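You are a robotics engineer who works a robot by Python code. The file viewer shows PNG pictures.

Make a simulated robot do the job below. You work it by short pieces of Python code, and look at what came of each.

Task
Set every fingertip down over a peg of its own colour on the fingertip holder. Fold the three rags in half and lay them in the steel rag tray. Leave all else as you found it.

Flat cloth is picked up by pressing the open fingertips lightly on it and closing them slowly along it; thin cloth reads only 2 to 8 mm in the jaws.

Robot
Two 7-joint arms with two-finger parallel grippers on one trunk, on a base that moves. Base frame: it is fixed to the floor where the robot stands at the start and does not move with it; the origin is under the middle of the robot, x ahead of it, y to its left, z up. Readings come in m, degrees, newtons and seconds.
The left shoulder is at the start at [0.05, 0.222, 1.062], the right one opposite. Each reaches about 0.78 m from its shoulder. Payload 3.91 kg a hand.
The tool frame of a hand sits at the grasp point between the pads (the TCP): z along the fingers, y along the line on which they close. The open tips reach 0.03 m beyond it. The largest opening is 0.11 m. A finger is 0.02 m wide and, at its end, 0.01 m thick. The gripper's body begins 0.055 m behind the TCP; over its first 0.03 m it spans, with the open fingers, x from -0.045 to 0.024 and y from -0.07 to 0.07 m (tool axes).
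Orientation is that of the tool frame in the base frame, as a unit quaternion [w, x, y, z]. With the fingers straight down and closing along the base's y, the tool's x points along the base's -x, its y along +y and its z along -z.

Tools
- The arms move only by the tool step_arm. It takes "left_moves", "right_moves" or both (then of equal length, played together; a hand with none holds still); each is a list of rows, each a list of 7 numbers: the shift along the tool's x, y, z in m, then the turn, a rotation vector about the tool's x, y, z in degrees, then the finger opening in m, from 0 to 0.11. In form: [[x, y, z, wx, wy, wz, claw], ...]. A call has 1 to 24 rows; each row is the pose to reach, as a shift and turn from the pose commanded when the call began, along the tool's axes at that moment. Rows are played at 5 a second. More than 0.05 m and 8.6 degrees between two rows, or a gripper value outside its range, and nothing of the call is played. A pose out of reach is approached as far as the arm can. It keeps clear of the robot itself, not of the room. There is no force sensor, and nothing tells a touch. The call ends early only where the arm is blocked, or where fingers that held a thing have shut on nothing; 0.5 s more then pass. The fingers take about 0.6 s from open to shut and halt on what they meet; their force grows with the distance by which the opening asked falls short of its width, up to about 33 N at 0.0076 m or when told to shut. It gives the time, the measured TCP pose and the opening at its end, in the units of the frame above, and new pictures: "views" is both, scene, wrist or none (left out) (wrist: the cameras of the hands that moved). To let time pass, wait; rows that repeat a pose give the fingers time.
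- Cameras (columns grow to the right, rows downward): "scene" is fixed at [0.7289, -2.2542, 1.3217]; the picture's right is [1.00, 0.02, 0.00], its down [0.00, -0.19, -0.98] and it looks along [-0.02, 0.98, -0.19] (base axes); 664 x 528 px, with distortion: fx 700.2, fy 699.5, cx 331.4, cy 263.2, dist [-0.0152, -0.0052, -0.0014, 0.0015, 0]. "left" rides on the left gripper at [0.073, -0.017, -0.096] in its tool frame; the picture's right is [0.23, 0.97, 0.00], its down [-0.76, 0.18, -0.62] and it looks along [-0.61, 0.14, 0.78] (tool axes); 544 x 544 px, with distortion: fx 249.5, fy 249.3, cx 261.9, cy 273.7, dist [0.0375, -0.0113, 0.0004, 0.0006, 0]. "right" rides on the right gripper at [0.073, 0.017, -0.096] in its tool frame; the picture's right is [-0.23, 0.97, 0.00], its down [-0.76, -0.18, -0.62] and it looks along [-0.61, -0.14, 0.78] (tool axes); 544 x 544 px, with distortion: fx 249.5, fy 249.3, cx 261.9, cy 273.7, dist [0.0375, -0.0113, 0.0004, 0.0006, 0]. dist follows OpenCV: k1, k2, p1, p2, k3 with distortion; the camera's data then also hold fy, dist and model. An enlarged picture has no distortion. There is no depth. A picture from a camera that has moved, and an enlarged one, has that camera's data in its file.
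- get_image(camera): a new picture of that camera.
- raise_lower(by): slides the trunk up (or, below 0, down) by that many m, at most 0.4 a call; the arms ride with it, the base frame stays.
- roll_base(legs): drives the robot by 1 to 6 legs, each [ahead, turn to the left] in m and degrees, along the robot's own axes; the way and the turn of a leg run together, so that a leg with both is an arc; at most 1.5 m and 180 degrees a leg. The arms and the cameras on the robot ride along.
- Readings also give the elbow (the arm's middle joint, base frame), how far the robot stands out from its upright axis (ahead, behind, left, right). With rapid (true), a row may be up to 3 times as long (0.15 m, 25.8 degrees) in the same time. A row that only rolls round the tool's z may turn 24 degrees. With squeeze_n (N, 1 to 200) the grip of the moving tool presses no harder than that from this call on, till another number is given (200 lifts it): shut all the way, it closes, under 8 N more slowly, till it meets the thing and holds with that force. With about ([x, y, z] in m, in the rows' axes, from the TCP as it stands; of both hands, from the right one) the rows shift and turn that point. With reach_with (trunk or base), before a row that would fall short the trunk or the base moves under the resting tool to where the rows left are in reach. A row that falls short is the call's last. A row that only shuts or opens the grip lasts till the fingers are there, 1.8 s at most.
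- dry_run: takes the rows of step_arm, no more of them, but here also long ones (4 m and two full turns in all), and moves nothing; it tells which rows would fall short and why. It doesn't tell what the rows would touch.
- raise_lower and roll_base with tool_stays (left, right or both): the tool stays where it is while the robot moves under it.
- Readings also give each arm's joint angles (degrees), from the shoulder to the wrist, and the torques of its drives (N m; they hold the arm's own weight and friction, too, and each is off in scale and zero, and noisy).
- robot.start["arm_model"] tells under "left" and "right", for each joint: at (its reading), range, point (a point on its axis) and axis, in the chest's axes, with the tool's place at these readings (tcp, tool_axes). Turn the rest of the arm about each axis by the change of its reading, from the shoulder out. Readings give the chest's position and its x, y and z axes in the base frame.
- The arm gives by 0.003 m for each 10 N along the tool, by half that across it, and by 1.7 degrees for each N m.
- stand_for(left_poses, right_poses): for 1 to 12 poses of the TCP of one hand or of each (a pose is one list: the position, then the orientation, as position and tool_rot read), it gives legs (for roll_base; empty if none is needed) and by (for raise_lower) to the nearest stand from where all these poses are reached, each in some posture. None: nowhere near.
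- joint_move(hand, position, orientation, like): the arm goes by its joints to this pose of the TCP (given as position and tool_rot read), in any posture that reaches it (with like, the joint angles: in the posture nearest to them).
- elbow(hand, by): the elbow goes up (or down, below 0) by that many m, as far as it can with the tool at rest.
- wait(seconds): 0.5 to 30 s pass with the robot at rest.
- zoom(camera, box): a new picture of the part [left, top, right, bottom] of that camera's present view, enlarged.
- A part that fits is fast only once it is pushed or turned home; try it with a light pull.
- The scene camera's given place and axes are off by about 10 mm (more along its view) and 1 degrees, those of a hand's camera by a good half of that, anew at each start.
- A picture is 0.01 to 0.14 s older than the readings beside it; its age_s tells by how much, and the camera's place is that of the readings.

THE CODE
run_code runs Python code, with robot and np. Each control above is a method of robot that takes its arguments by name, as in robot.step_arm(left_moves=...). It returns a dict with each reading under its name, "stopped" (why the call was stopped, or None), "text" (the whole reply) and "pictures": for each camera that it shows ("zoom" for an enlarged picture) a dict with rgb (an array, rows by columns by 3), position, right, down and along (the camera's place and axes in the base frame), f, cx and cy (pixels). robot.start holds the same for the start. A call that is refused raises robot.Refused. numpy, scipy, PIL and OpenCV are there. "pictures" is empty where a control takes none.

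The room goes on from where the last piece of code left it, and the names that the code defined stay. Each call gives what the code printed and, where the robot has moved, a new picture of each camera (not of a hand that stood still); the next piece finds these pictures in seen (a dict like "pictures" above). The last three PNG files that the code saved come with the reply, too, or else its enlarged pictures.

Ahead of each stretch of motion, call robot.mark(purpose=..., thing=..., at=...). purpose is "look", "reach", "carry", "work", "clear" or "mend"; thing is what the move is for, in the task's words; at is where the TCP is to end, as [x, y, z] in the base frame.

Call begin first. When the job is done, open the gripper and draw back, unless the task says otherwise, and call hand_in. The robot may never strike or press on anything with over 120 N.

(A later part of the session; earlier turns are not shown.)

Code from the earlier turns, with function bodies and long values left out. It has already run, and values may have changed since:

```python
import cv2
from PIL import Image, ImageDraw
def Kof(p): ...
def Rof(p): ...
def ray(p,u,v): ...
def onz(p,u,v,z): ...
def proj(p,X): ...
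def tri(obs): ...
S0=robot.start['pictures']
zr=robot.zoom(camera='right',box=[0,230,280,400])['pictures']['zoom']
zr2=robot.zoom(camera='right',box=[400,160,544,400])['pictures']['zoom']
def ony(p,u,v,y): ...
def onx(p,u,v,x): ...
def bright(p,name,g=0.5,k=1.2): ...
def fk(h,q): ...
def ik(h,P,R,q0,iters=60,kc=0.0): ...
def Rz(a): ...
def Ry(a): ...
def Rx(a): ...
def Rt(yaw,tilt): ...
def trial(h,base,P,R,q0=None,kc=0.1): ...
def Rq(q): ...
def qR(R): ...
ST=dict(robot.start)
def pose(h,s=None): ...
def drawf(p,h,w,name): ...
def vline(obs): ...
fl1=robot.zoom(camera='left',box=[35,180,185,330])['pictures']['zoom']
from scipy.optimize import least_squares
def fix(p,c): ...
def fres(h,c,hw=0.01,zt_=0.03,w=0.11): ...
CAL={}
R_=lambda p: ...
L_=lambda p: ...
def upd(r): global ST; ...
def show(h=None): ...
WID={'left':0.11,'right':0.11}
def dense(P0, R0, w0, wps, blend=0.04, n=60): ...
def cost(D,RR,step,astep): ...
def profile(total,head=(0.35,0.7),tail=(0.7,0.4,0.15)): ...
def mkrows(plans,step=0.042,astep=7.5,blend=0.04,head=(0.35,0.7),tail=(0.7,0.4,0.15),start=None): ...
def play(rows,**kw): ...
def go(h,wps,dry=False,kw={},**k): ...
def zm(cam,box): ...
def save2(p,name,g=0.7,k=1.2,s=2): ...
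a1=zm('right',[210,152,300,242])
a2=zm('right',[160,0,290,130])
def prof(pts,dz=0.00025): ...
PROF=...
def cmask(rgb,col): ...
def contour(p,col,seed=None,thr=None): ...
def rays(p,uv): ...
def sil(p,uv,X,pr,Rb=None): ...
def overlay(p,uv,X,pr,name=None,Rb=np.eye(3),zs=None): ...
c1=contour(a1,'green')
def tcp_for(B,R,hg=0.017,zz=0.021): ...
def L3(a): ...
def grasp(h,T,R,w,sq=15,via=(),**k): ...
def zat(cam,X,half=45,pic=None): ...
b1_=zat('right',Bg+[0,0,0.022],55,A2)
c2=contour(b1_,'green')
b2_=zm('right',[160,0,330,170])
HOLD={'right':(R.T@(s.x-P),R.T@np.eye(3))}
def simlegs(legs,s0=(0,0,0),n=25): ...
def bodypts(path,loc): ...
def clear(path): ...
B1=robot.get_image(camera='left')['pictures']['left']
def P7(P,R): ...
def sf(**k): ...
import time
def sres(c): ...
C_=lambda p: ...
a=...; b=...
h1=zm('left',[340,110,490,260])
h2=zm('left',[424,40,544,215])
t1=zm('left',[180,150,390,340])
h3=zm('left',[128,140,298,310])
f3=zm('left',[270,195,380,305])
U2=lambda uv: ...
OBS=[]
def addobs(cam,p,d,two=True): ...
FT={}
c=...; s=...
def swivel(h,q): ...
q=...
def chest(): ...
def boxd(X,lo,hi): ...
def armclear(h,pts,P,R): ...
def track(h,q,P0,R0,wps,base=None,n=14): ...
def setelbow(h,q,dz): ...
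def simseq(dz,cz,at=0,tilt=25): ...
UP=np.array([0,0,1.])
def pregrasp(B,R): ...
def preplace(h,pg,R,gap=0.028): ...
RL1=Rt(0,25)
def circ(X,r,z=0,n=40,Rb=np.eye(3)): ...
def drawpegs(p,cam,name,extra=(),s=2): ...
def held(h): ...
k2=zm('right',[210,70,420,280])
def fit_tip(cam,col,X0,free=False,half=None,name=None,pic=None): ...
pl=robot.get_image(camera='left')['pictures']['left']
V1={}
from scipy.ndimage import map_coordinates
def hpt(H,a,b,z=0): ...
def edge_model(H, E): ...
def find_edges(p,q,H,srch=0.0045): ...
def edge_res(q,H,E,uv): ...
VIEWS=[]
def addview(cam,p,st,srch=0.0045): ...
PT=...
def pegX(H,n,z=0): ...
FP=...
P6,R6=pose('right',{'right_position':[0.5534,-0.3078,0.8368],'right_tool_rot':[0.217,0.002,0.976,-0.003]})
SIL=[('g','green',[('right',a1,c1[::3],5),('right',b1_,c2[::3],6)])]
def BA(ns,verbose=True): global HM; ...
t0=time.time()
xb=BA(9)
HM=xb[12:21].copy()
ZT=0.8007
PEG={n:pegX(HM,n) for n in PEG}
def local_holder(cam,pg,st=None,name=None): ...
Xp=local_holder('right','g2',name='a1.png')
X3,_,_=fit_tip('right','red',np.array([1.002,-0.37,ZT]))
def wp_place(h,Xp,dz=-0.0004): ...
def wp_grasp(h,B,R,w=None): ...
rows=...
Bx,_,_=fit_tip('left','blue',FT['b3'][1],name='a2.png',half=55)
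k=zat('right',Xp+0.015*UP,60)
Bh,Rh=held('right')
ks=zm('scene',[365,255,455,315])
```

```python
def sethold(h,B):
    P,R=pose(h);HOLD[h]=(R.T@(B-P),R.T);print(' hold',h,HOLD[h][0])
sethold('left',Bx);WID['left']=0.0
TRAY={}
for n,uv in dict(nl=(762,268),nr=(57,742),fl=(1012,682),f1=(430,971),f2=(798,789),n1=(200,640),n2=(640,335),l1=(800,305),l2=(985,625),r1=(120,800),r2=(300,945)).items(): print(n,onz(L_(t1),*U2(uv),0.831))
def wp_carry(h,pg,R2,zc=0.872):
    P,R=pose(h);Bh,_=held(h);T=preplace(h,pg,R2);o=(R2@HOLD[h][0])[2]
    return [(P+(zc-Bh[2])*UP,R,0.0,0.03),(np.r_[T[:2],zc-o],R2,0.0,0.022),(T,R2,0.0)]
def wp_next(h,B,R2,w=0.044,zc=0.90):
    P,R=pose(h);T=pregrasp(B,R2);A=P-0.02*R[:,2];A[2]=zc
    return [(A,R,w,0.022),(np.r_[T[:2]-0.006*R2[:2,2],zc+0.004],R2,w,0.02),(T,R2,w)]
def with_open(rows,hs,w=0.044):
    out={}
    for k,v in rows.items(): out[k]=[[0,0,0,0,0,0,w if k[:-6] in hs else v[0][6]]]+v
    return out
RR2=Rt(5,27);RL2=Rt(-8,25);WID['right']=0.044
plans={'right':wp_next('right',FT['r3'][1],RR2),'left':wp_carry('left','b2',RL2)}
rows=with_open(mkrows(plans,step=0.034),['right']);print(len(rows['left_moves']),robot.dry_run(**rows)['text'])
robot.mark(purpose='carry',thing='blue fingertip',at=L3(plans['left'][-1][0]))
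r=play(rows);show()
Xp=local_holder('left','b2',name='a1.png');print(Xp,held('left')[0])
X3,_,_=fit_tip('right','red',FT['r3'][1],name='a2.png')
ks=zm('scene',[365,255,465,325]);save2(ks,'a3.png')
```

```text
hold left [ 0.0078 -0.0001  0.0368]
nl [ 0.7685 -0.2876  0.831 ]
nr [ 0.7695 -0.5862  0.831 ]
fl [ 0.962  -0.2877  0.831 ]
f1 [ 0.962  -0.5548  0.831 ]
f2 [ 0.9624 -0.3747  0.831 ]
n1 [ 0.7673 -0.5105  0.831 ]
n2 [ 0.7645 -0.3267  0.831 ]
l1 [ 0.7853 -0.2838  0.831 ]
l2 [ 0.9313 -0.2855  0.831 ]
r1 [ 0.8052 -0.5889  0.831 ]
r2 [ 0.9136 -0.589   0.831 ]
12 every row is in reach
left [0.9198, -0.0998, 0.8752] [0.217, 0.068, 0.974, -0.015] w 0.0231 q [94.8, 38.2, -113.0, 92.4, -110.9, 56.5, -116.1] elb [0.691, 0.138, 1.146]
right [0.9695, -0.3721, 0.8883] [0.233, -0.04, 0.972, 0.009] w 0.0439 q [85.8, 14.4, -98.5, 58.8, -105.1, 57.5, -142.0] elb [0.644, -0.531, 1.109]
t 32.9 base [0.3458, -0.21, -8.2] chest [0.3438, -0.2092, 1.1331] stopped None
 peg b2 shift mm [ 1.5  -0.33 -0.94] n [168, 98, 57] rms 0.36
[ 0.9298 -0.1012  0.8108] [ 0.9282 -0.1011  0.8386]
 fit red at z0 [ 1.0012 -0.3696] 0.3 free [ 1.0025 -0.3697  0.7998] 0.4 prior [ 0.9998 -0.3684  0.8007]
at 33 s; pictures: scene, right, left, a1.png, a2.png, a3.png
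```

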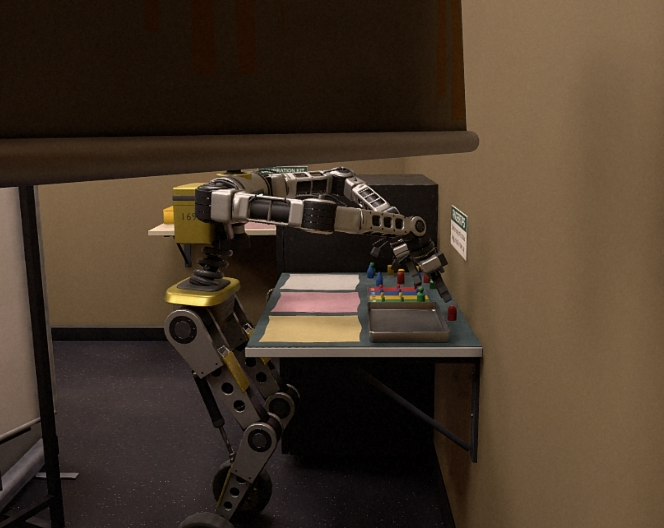

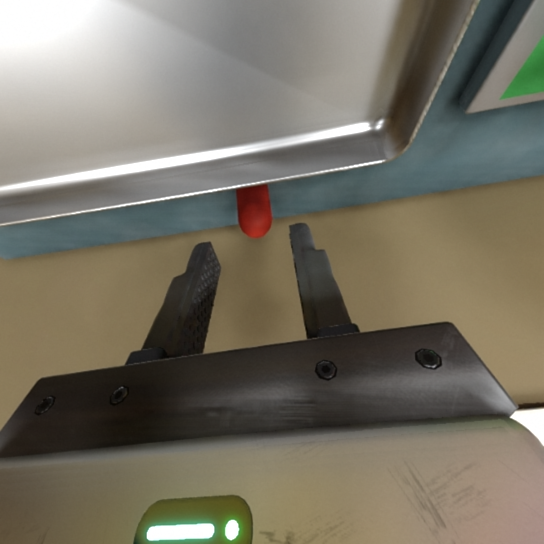

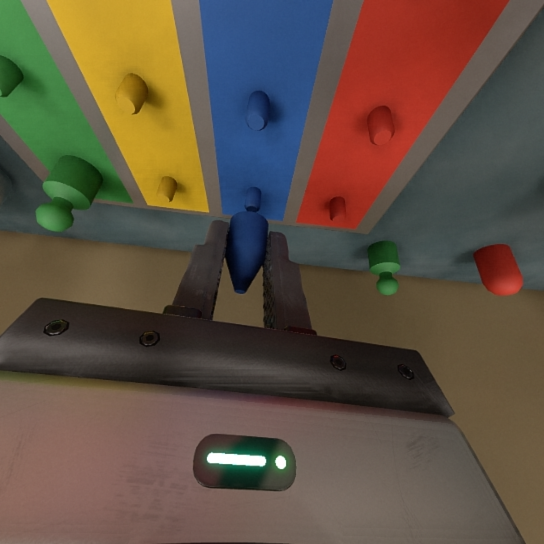

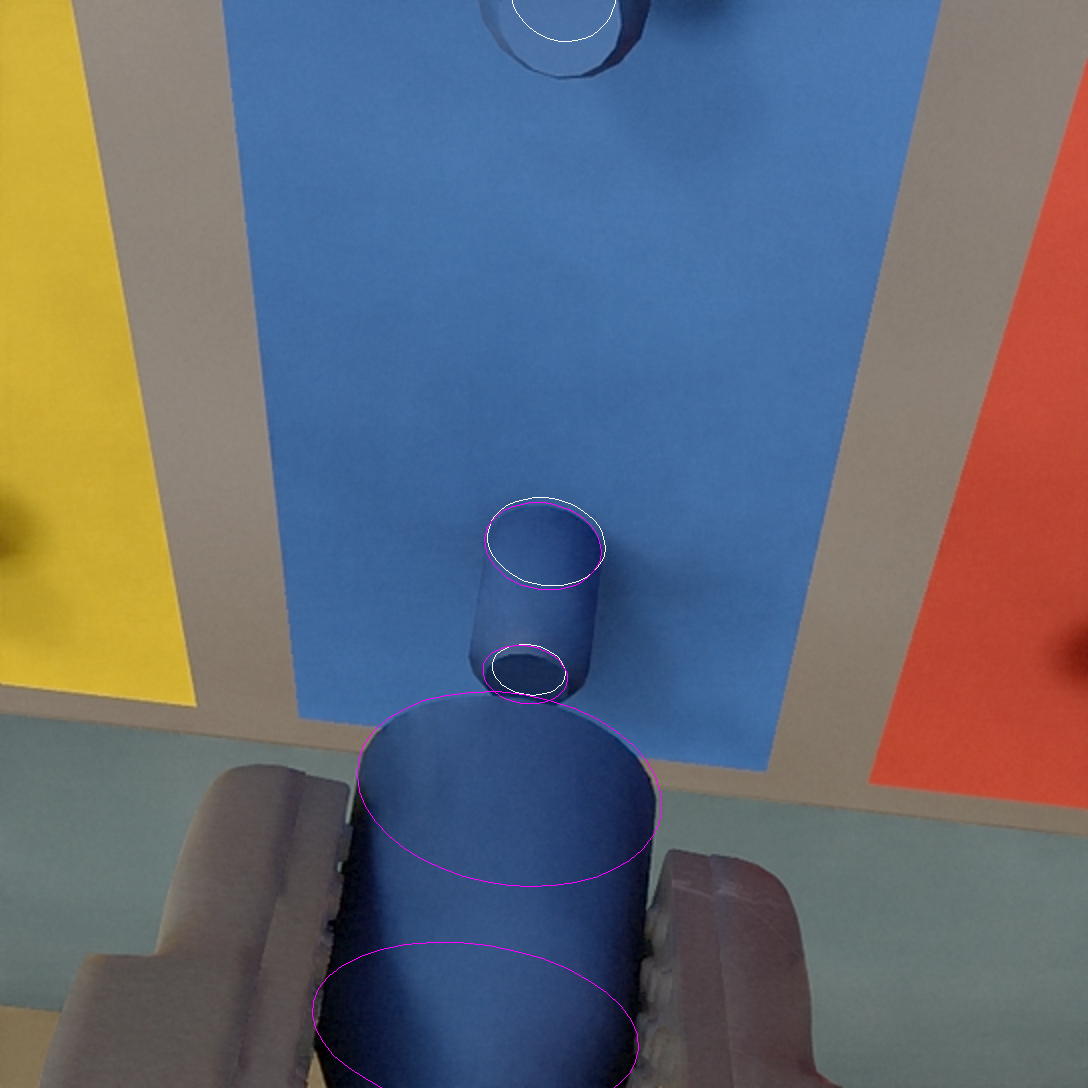

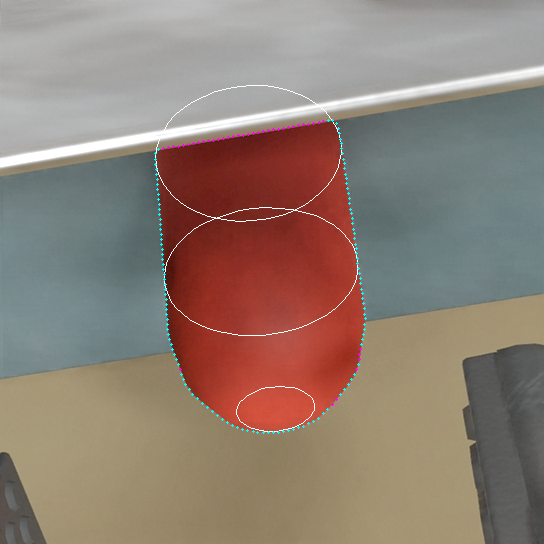

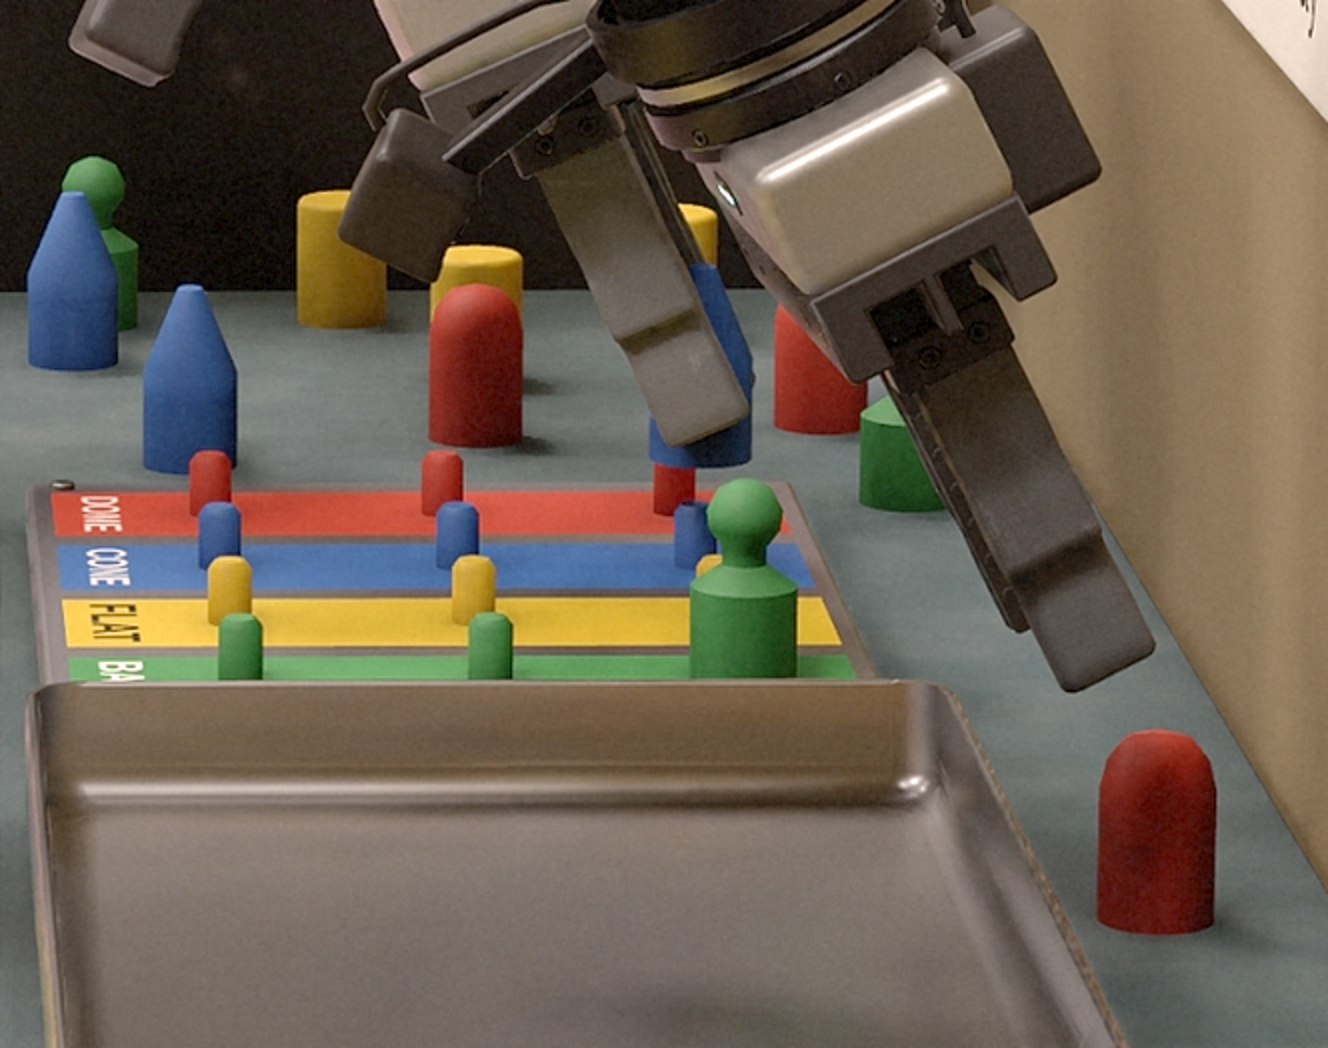

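```python
ZT=0.8003;FT['r3']=('red',np.array([1.0018,-0.3696,ZT]))
def final(plans):
    rows=mkrows(plans,step=0.016,head=(0.5,),tail=(0.7,0.4,0.2))
    if any(WID[h]>0 for h in plans):
        for k in rows: rows[k].append(rows[k][-1][:6]+[0.0])
    return play(rows,squeeze_n=15)
robot.mark(purpose='carry',thing='blue fingertip',at=L3(wp_place('left',Xp)[-1][0]))
r=final({'left':wp_place('left',Xp),'right':wp_grasp('right',FT['r3'][1],RR2)});show();print(held('left')[0],Xp)
Bx,_,_=fit_tip('right','red',FT['r3'][1],name='a2.png',half=55)
Xq=local_holder('left','b2',name='a1.png')
```

```text
left [0.9234, -0.1005, 0.8541] [0.223, 0.068, 0.972, -0.012] w 0.0229 q [92.1, 37.0, -113.7, 90.2, -113.7, 54.3, -114.9] elb [0.694, 0.132, 1.134]
right [0.9918, -0.3697, 0.8363] [0.235, -0.044, 0.971, 0.01] w 0.0234 q [79.3, 6.5, -98.1, 41.7, -103.5, 51.4, -151.1] elb [0.65, -0.491, 1.075]
t 36.0 base [0.3458, -0.21, -8.2] chest [0.3431, -0.2092, 1.1331] stopped None
[ 0.9323 -0.1016  0.8176] [ 0.9298 -0.1012  0.8108]
 fit red at z0 [ 1.0009 -0.3693] 1.77 free [ 1.0129 -0.3715  0.7957] 0.94 prior [ 1.0018 -0.3696  0.8003]
 peg b2 shift mm [ 1.5  -0.38 -0.96] n [153, 86, 43] rms 0.35
at 36 s; pictures: scene, right, left, a2.png, a1.png
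```

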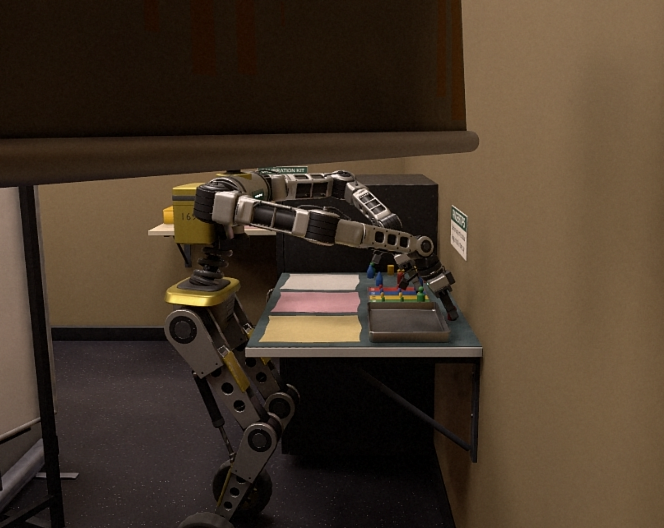

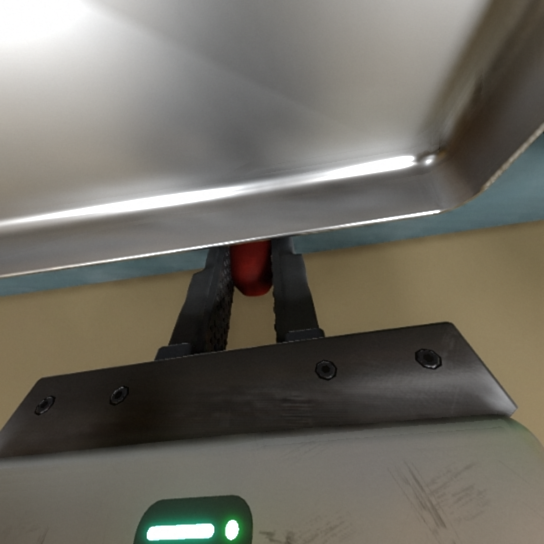

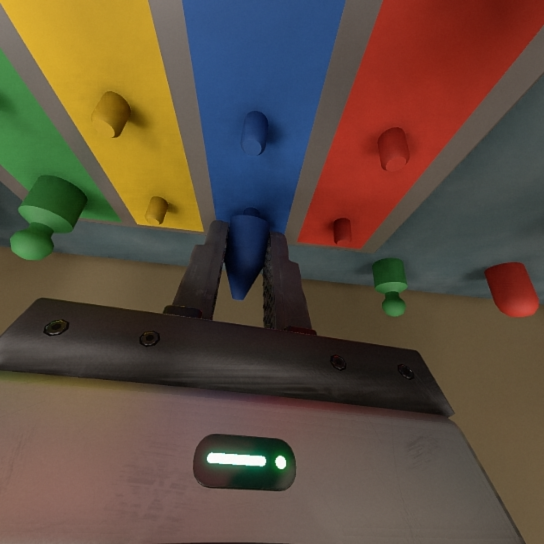

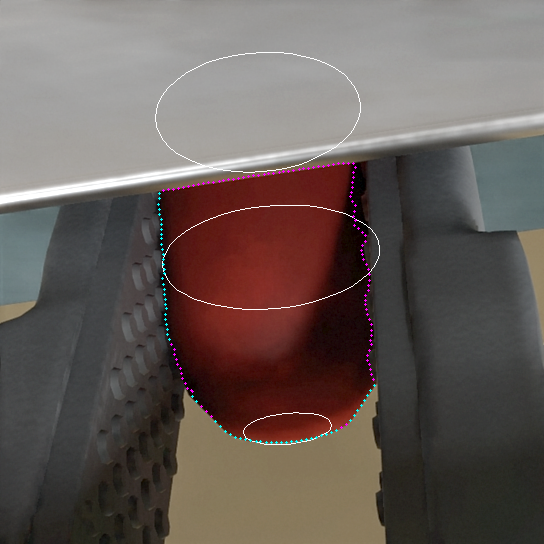

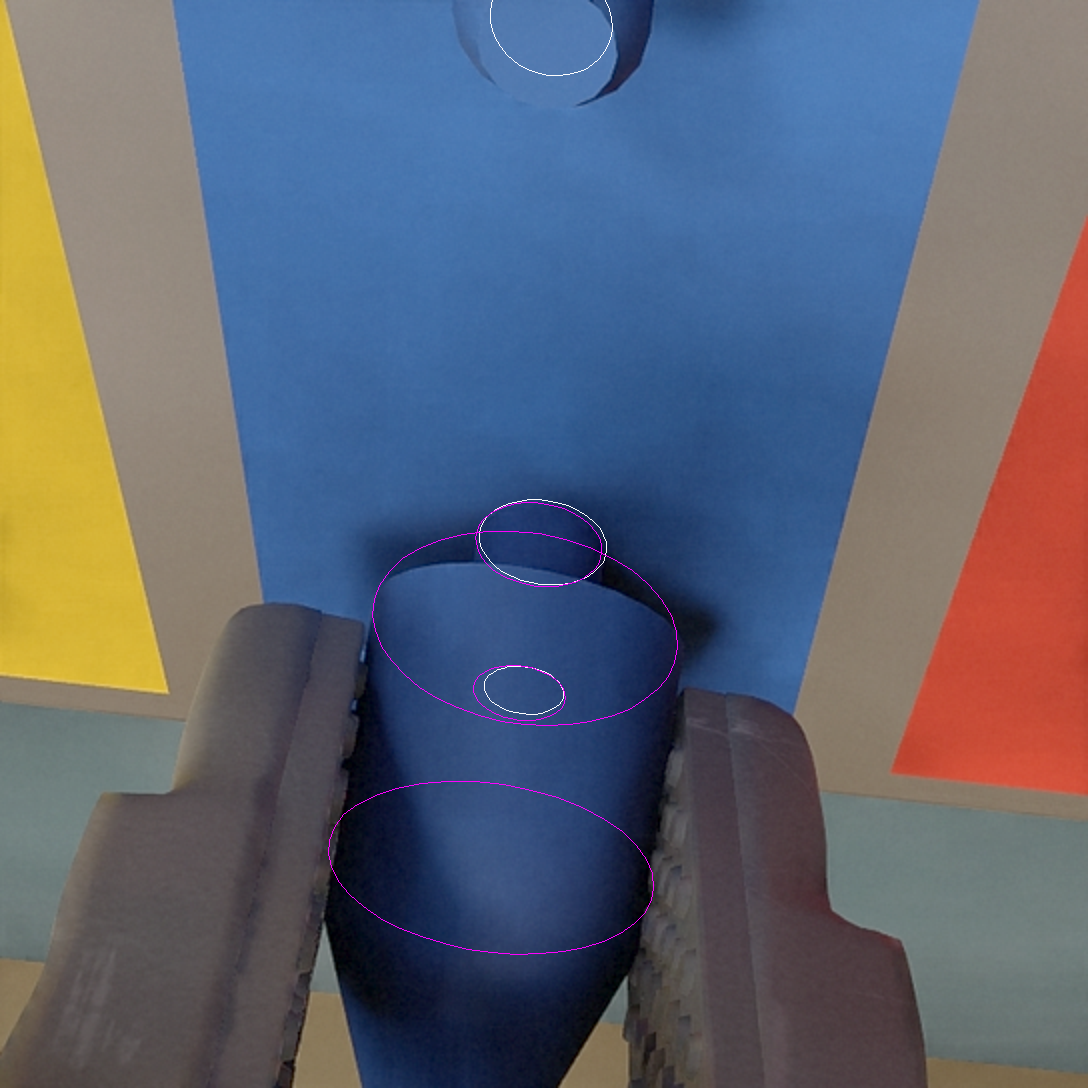

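```python
ks=zm('scene',[395,262,445,302]);save2(ks,'a3.png')
kk=zat('left',Xp+0.028*UP,55);save2(kk,'a1.png')
print(r['text'])
```

```text
time_s: 36.0
left_position: [0.9234, -0.1005, 0.8541]
left_tool_rot: [0.223, 0.068, 0.972, -0.012]
left_width: 0.0229
left_joint angles: [92.1, 37.0, -113.7, 90.2, -113.7, 54.3, -114.9]
left_joint torques: [7.91, -1.06, 2.19, 1.25, 0.82, -0.09, 0.15]
left_elbow: [0.694, 0.132, 1.134]
right_position: [0.9918, -0.3697, 0.8363]
right_tool_rot: [0.235, -0.044, 0.971, 0.01]
right_width: 0.0234
right_joint angles: [79.3, 6.5, -98.1, 41.7, -103.5, 51.4, -151.1]
right_joint torques: [18.73, -2.0, 3.28, -0.36, -0.26, -0.24, -0.11]
right_elbow: [0.65, -0.491, 1.075]
left joints allow a turn about the tool's z of: [60.0, -330.0]
right joints allow a turn about the tool's z of: [330.0, -20.0]
trunk travel left (down, up): [-0.375, 0.108]
robot x, y, heading: [0.3458, -0.21, -8.2]
stands out: [0.69, 0.29, 0.46, 0.3]
chest position: [0.3431, -0.2092, 1.1331]
chest axes: [[0.9902, -0.1394, 0.0009], [0.1394, 0.9902, 0.0002], [-0.0009, 0.0, 1.0]]
at 36 s; pictures: a3.png, a1.png
```

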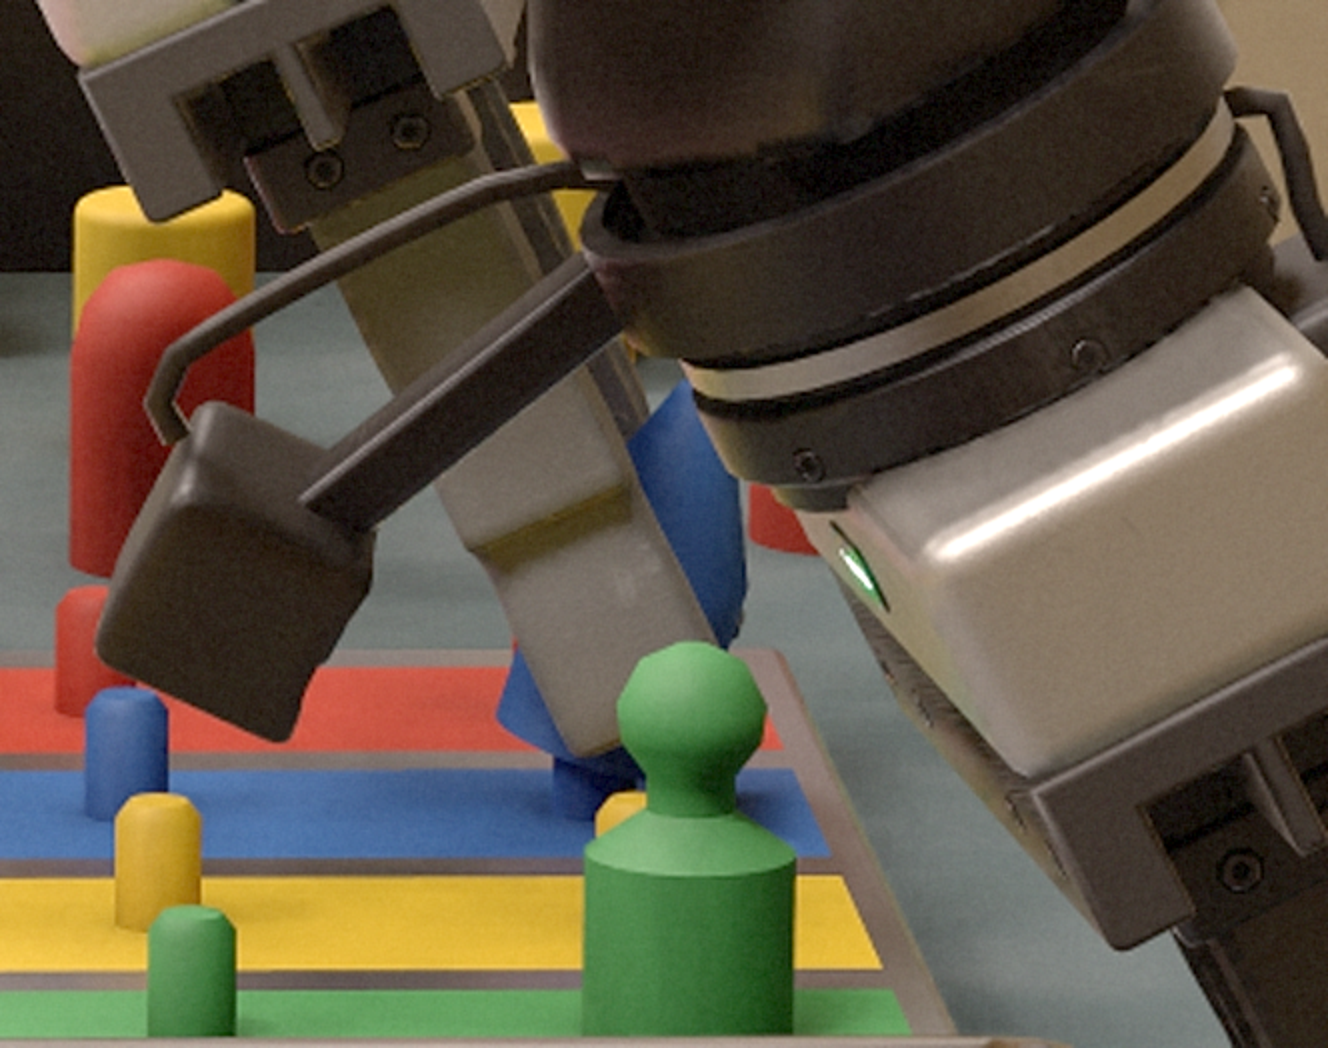

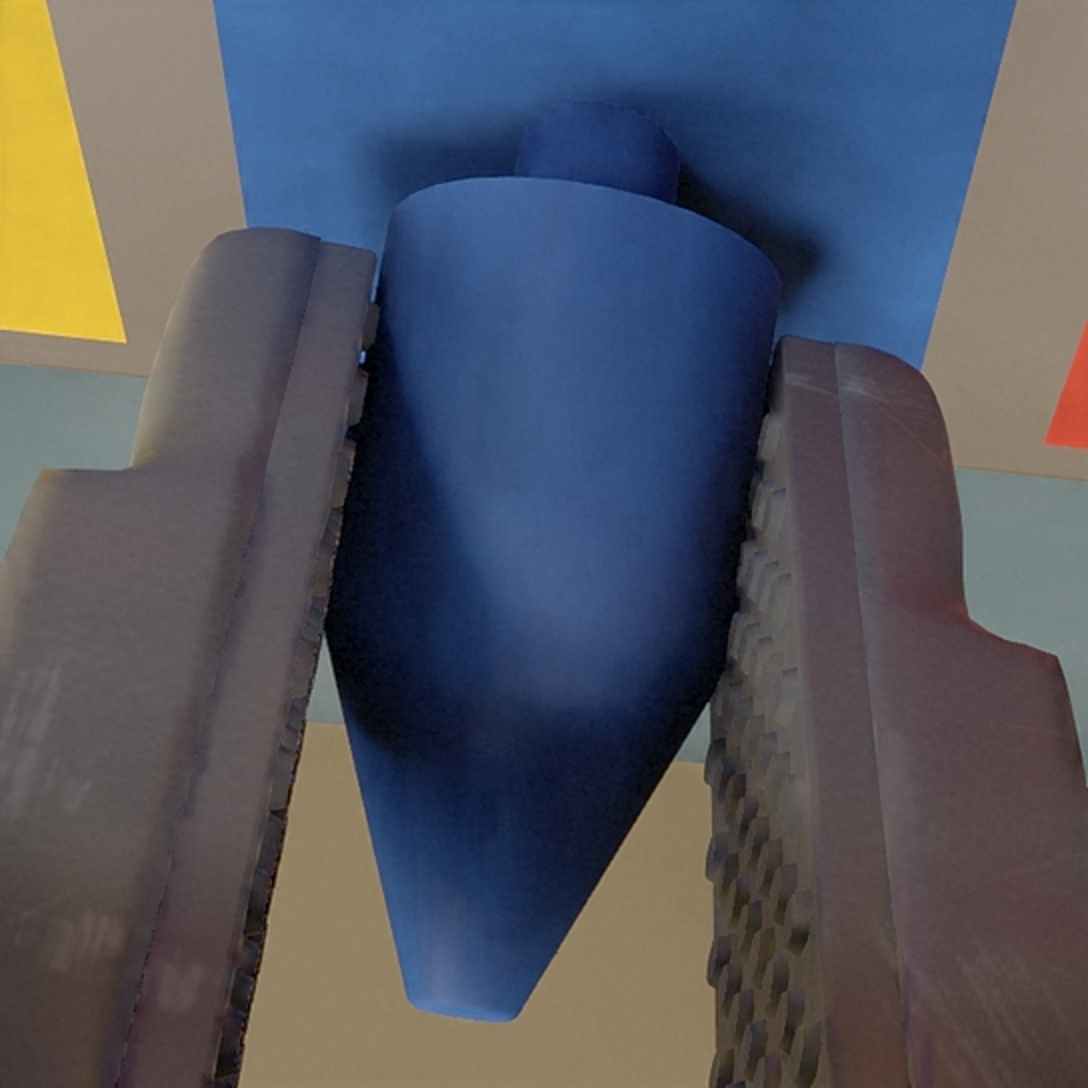

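```python
import glob,os
fs=sorted(glob.glob('*_zoom.png'));print(fs[-12:])
im=Image.open(fs[-1]);print(im.info)
def loadpic(f):
    im=Image.open(f);return im
q=C_(ks)
for n,uv in dict(b1=(126,692),y1=(159,797),g1=(192,910),r1=(96,590)).items():
    X=pegX(HM,n,0.0145);print(n,proj(q,X)*2+0.5,uv,(ony(q,*U2(uv),X[1])-X)*1000)
f_=q['f']
a=proj(q,[0.9282,-0.1011,0.8386]);b=proj(q,[0.9298,-0.1012,0.822]);c=proj(q,[0.9308,-0.1012,0.822]);ppm=(c-b)[0]
print('model du in mm',(a-b)[0]/ppm,'seen du in mm',2.5*(f_/4649)/ppm)
cb=contour(kk,'blue',seed=(270,260));cb=cb[cb[:,1]>300]
cb=np.vstack([cb,[U2(a) for a in[(395,207),(430,187),(500,177),(580,181),(660,200),(730,230),(772,265),(385,240),(779,300)]]])
s=least_squares(lambda x:sil(L_(kk),cb,x[:3],PROF['blue'],Rz(-8)@Ry(x[3]*1000))/0.0003,[0.93,-0.101,0.819,0.022],loss='cauchy',x_scale=0.001);print(s.x,np.median(abs(s.fun)))
overlay(L_(kk),cb,s.x[:3],PROF['blue'],'a1.png',Rz(-8)@Ry(s.x[3]*1000))
print('side: near rim',ony(q,*U2((497,718)),-0.1),'far shoulder',ony(q,*U2((747,600)),-0.1),'peg near side',ony(q,*U2((554,790)),-0.101))
```

```text
[]
Traceback (most recent call last):
  File "code43", line 4, in <module>
    im=Image.open(fs[-1]);print(im.info)
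                  ~~^^^^
IndexError: list index out of range
at 36 s; pictures: none, as the robot has not moved
```

```python
q=C_(ks)
for n,uv in dict(b1=(126,692),y1=(159,797),g1=(192,910),r1=(96,590)).items():
    X=pegX(HM,n,0.0145);print(n,proj(q,X)*2+0.5,uv,(ony(q,*U2(uv),X[1])-X)*1000)
f_=q['f']
a=proj(q,[0.9282,-0.1011,0.8386]);b=proj(q,[0.9298,-0.1012,0.822]);c=proj(q,[0.9308,-0.1012,0.822]);ppm=(c-b)[0]
print('model du in mm',(a-b)[0]/ppm,'seen du in mm',2.5*(f_/4649)/ppm)
cb=contour(kk,'blue',seed=(270,260));cb=cb[cb[:,1]>300]
cb=np.vstack([cb,[U2(a) for a in[(395,207),(430,187),(500,177),(580,181),(660,200),(730,230),(772,265),(385,240),(779,300)]]])
s=least_squares(lambda x:sil(L_(kk),cb,x[:3],PROF['blue'],Rz(-8)@Ry(x[3]*1000))/0.0003,[0.93,-0.101,0.819,0.022],loss='cauchy',x_scale=0.001);print(s.x,np.median(abs(s.fun)))
overlay(L_(kk),cb,s.x[:3],PROF['blue'],'a1.png',Rz(-8)@Ry(s.x[3]*1000))
print('side: near rim',ony(q,*U2((497,718)),-0.1),'far shoulder',ony(q,*U2((747,600)),-0.1),'peg near side',ony(q,*U2((554,790)),-0.101))
```

```text
b1 [110.6793 695.6621] (126, 692) [1.8349 0.     0.4386]
y1 [141.6098 802.545 ] (159, 797) [2.0298 0.     0.6534]
g1 [174.1629 915.0351] (192, 910) [ 2.0288 -0.      0.5777]
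r1 [ 81.253  593.9774] (96, 590) [ 1.8102 -0.      0.489 ]
model du in mm -1.4613049510924285 seen du in mm 1.1791830256724554
[ 0.9261 -0.1009  0.8205  0.024 ] 0.5214540849615491
side: near rim [ 0.9188 -0.1     0.8229] far shoulder [ 0.9486 -0.1     0.8372] peg near side [ 0.9256 -0.101   0.8142]
at 36 s; pictures: a1.png
```

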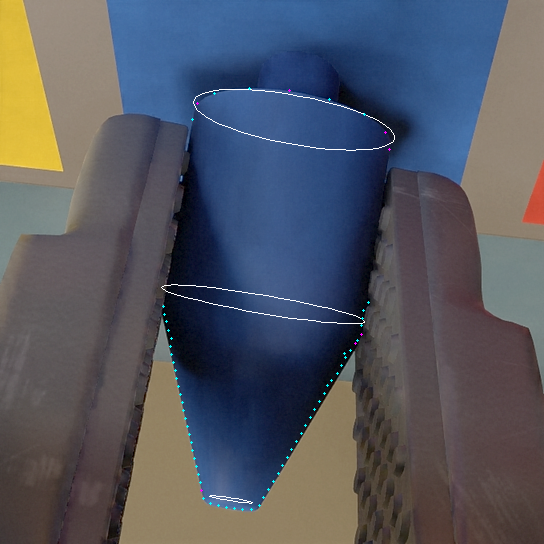

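```python
sethold('right',np.array([1.0012,-0.3694,ZT]));WID['right']=0.0
P,R=pose('right');RR3=Rt(25,27)
rows=mkrows({'right':[(P+[-0.004,0,0.075],R,0.0,0.035),(np.array([0.80,-0.30,0.915]),Rt(18,27),0.0)]},step=0.034)
n=len(rows['right_moves']);Pc=np.array([0.9214,-0.0999,0.847])
lp=np.array([[0.9215,0.852],[0.9208,0.8552],[0.9195,0.8558],[0.9182,0.8558],[0.9176,0.855],[0.9178,0.8535],[0.9183,0.8515],[0.9186,0.8495],[0.9186,0.848],[0.9186,0.8472]])
tt=np.linspace(0,len(lp)-1,n)
rows['left_moves']=[[float(x) for x in RL2.T@(np.array([np.interp(t,range(len(lp)),lp[:,0]),-0.0999,np.interp(t,range(len(lp)),lp[:,1])])-Pc)]+[0,0,0,0.0] for t in tt]
print(n)
robot.mark(purpose='mend',thing='blue fingertip',at=[0.9186,-0.0999,0.8472])
r=play(rows,squeeze_n=4);show();print(ST['left_joint torques'])
ks=zm('scene',[395,262,445,302]);save2(ks,'a3.png')
kk=zat('left',Xp+0.022*UP,55);save2(kk,'a1.png')
```

```text
hold right [ 0.0081 -0.0005  0.0363]
11
left [0.9187, -0.0997, 0.8481] [0.214, 0.068, 0.975, -0.012] w 0.0234 q [93.1, 36.8, -115.6, 90.7, -112.2, 53.6, -114.5] elb [0.694, 0.131, 1.136]
right [0.8011, -0.3, 0.9154] [0.23, -0.15, 0.961, 0.038] w 0.0237 q [91.6, 27.3, -100.7, 108.1, -115.7, 65.7, -117.7] elb [0.617, -0.592, 1.135]
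t 38.6 base [0.3458, -0.21, -8.2] chest [0.3437, -0.2091, 1.1307] stopped None
[14.37, -0.57, 5.67, -0.55, -0.38, -0.41, 0.12]
at 39 s; pictures: scene, right, left, a3.png, a1.png
```

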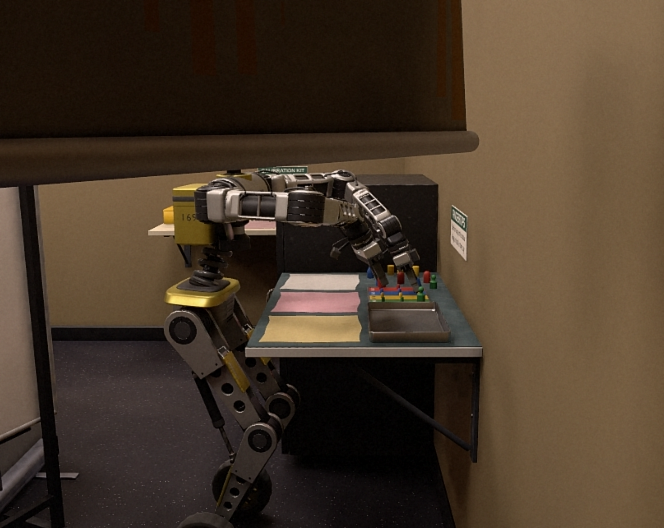

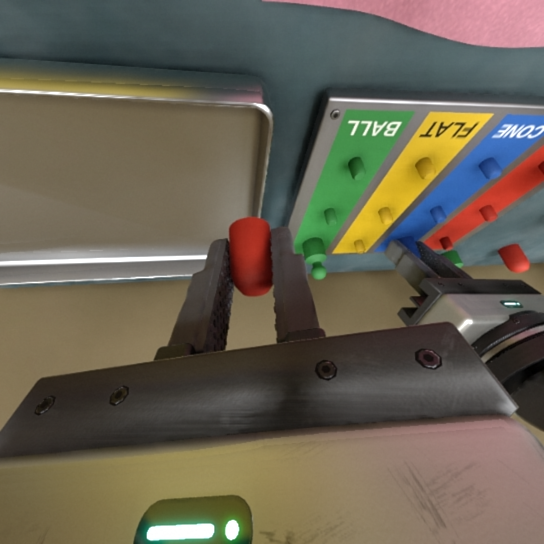

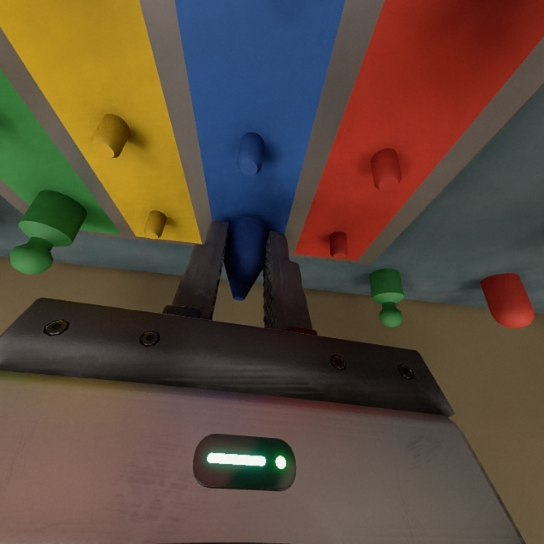

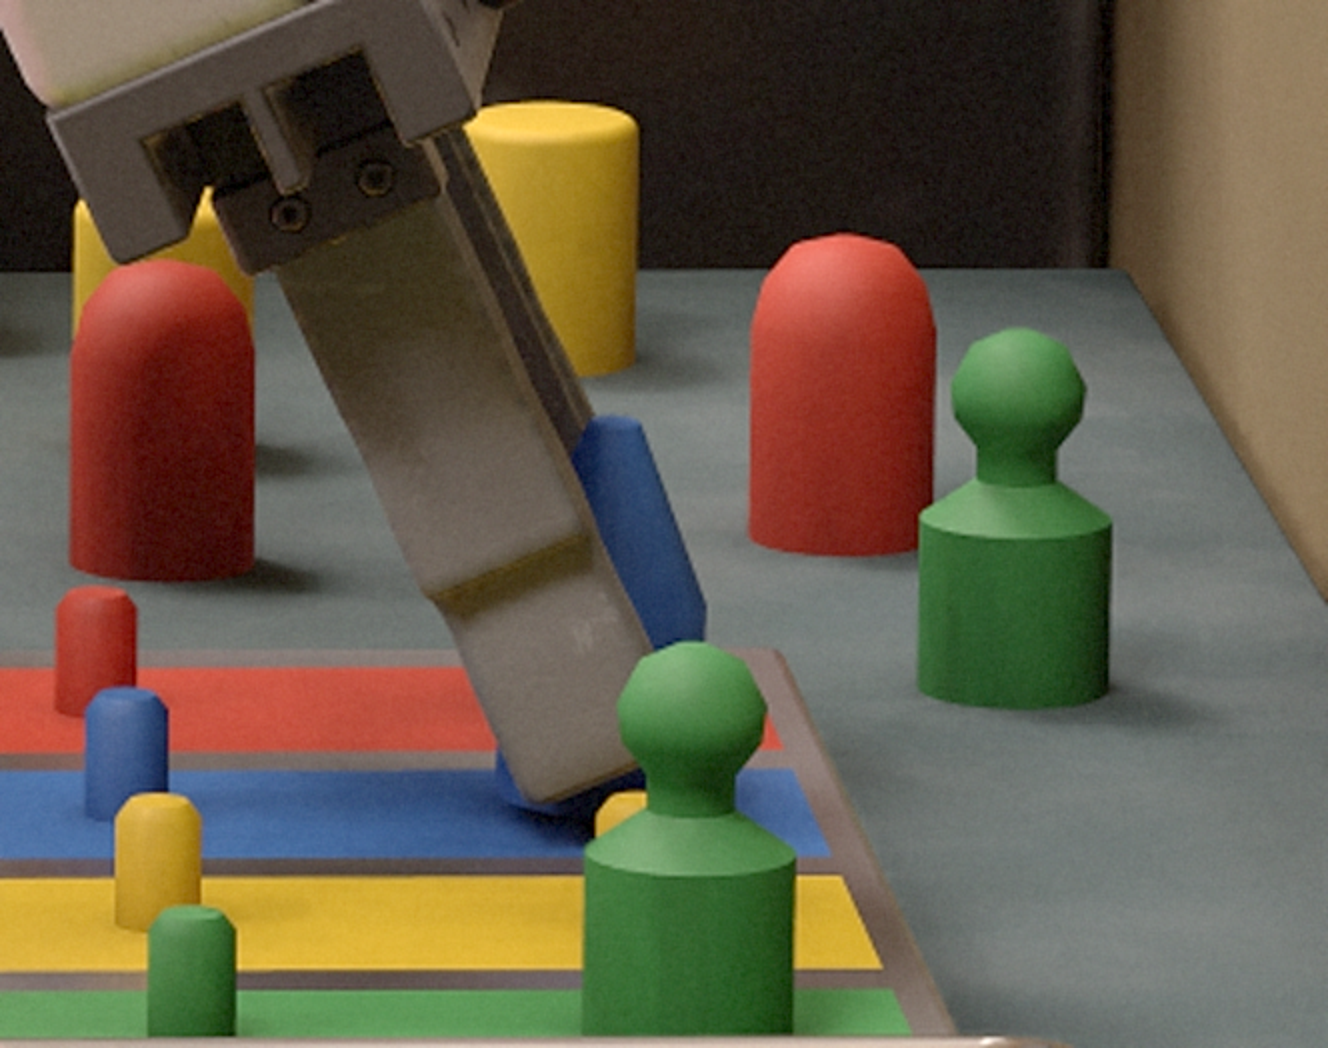

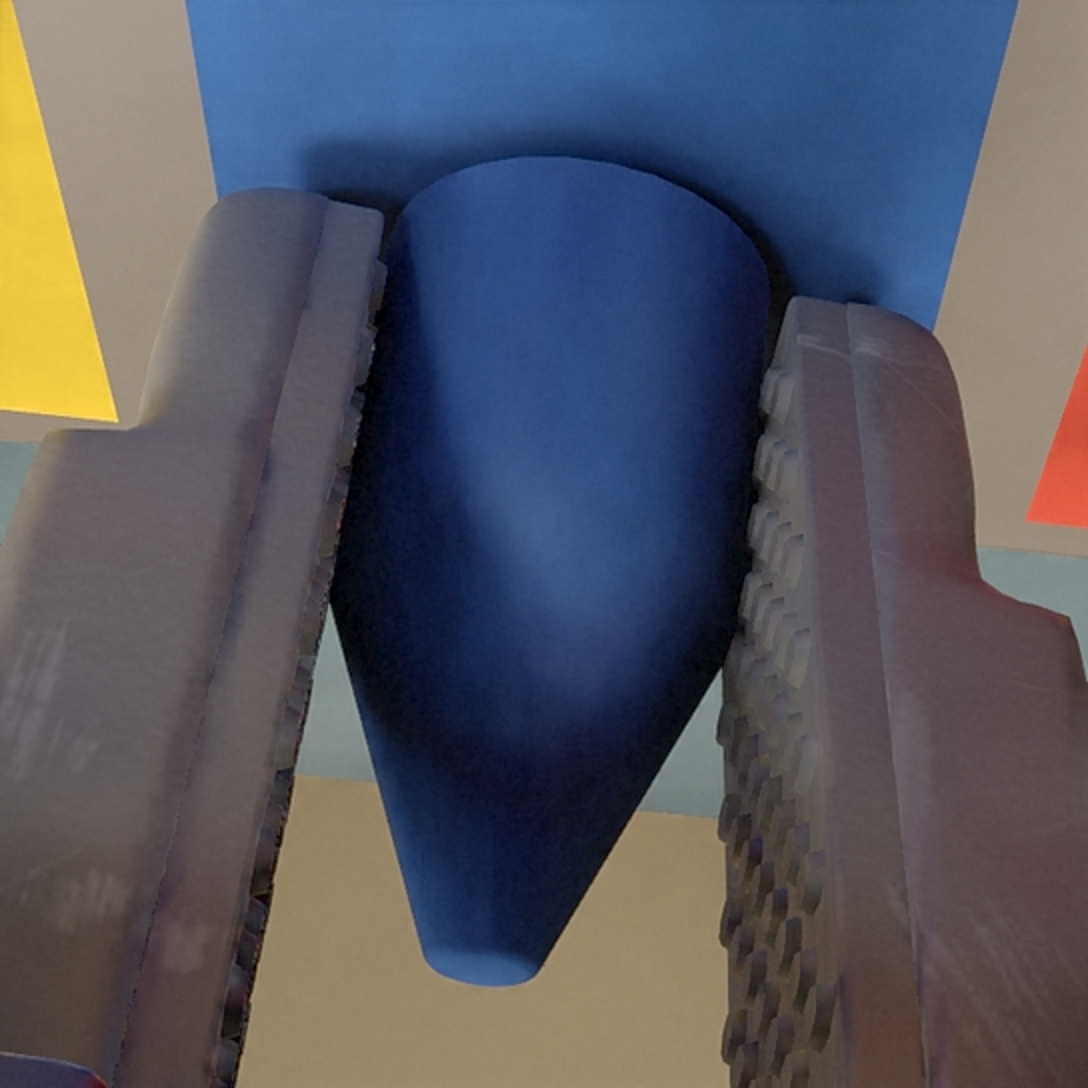

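```python
ZT=0.7998
for n in FT: FT[n][1][2]=ZT
SOFF=np.array([0.0019,0,0.0005])
def side(h,pg,Bh=None,name='a3.png'):
    if Bh is None: Bh,_=held(h)
    X=PEG[pg]+SOFF;c=proj(C_(S0['scene']),Bh+SOFF+0.008*UP);u,v=int(c[0]),int(c[1])
    p=zm('scene',[u-19,v-15,u+20,v+16]);q=C_(p);img=cv2.GaussianBlur(np.sqrt(p['rgb'].astype(np.float32)),(0,0),1.5)
    B=Bh+SOFF;ex=np.cross(B-q['position'],UP);ex/=np.linalg.norm(ex);ds=np.arange(-0.0045,0.00451,0.00005);sc_=[]
    for sg,zs in((-1,np.linspace(0.0015,0.008,6)),(1,np.linspace(0.0015,0.010,6))):
        g=0
        for z in zs:
            a=proj(q,B+z*UP+(ds[:,None]+sg*0.012-0.0004)*ex);b=proj(q,B+z*UP+(ds[:,None]+sg*0.012+0.0004)*ex)
            S=lambda uv:np.array([map_coordinates(img[...,j],[uv[:,1],uv[:,0]],order=1) for j in range(3)]).T
            g=g+np.linalg.norm(S(a)-S(b),axis=1)
        sc_.append(g)
    d=ds[np.argmax(np.sqrt(sc_[0]*sc_[1])+0.1*(sc_[0]+sc_[1]))];Bs=B+d*ex
    im=save2(p,name,s=1);dr=ImageDraw.Draw(im)
    for Y,r_,z0,z1,col in((Bs,0.012,-0.004,0.0,(255,0,255)),(Bs,0.012,0.012,0.016,(255,0,255)),(X,0.005,0.012,0.019,(255,255,255))):
        for sg in(-1,1): dr.line([tuple(a) for a in proj(q,[Y+sg*r_*ex+z0*UP,Y+sg*r_*ex+z1*UP])],fill=col)
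    dr.line([tuple(a) for a in proj(q,circ(Bs,0.012))],fill=(255,0,255));im.save(name)
    print(' side: edges',ds[sc_[0].argmax()]*1000,ds[sc_[1].argmax()]*1000,'both',d*1000,'held-peg dx mm',round((Bs-X)[0]*1000,2));return (Bs-X)[0]
RL3=Rt(5,25);WID['left']=0.044
wl=wp_next('left',FT['r2'][1],RL3)
TR=preplace('right','r0',RR3);P,R=pose('right')
wr=[(P+[0,0.015,0],R,0.0,0.02),(np.r_[TR[:2],0.905],RR3,0.0,0.022),(TR,RR3,0.0)]
rows=with_open(mkrows({'left':wl,'right':wr},step=0.034),['left']);print(len(rows['left_moves']),robot.dry_run(**rows)['text'])
print(track('right',np.array(ST['right_joint angles']),*pose('right'),wr)[::2],track('left',np.array(ST['left_joint angles']),*pose('left'),wl)[::2])
```

```text
13 every row is in reach
(array([  83.7526,  -19.8258, -100.7806,   64.7862, -115.1158,   64.2854, -120.4842]), array([0.3098, 0.203 ]), np.float64(3.174228764567289)) (array([  98.7961,   59.0517, -116.2191,   84.3338, -101.711 ,   52.837 , -134.938 ]), array([0.0434, 0.0667]), np.float64(30.780920439170117))
at 39 s; pictures: scene
```

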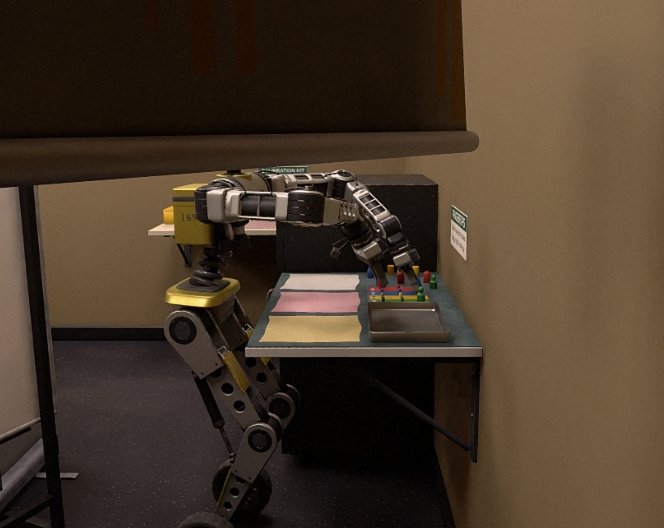

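```python
RR3=Rt(32,27);TR=preplace('right','r0',RR3)
wr=[(P+[0,0.015,0],R,0.0,0.02),(np.r_[TR[:2],0.905],RR3,0.0,0.022),(TR,RR3,0.0)]
rows=with_open(mkrows({'left':wl,'right':wr},step=0.034),['left'])
robot.mark(purpose='carry',thing='red fingertip',at=L3(TR))
r=play(rows,squeeze_n=15);show()
Xp=local_holder('right','r0',name='a1.png');print(Xp,held('right')[0])
Xh,_,_=fit_tip('right','red',held('right')[0],half=55)
dx=side('right','r0')
X2,_,_=fit_tip('left','red',FT['r2'][1],name='a2.png')
```

```text
left [0.9519, 0.1037, 0.8875] [0.218, -0.042, 0.975, 0.008] w 0.0444 q [98.1, 58.7, -115.6, 84.0, -102.0, 52.5, -134.9] elb [0.626, 0.223, 1.147]
right [0.8082, -0.0495, 0.8749] [0.226, -0.267, 0.935, 0.062] w 0.0232 q [83.7, -17.9, -100.7, 66.2, -113.7, 61.6, -127.8] elb [0.65, -0.365, 1.097]
t 41.7 base [0.3458, -0.21, -8.2] chest [0.3439, -0.2092, 1.1314] stopped None
 peg r0 shift mm [0.12 1.94 0.69] n [172, 85, 52] rms 0.69
[ 0.8166 -0.0432  0.8124] [ 0.8165 -0.0452  0.8389]
 fit red at z0 [ 0.8155 -0.0461] 2.38 free [ 0.8132 -0.0467  0.8398] 2.62 prior [ 0.8165 -0.0452  0.8389]
 side: edges -4.5 0.1499999999999722 both -4.5 held-peg dx mm -4.49
 fit red at z0 [0.9802 0.1081] 0.32 free [0.9808 0.1082 0.7991] 0.22 prior [0.9786 0.1066 0.7998]
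at 42 s; pictures: scene, right, left, a1.png, a3.png, a2.png
```

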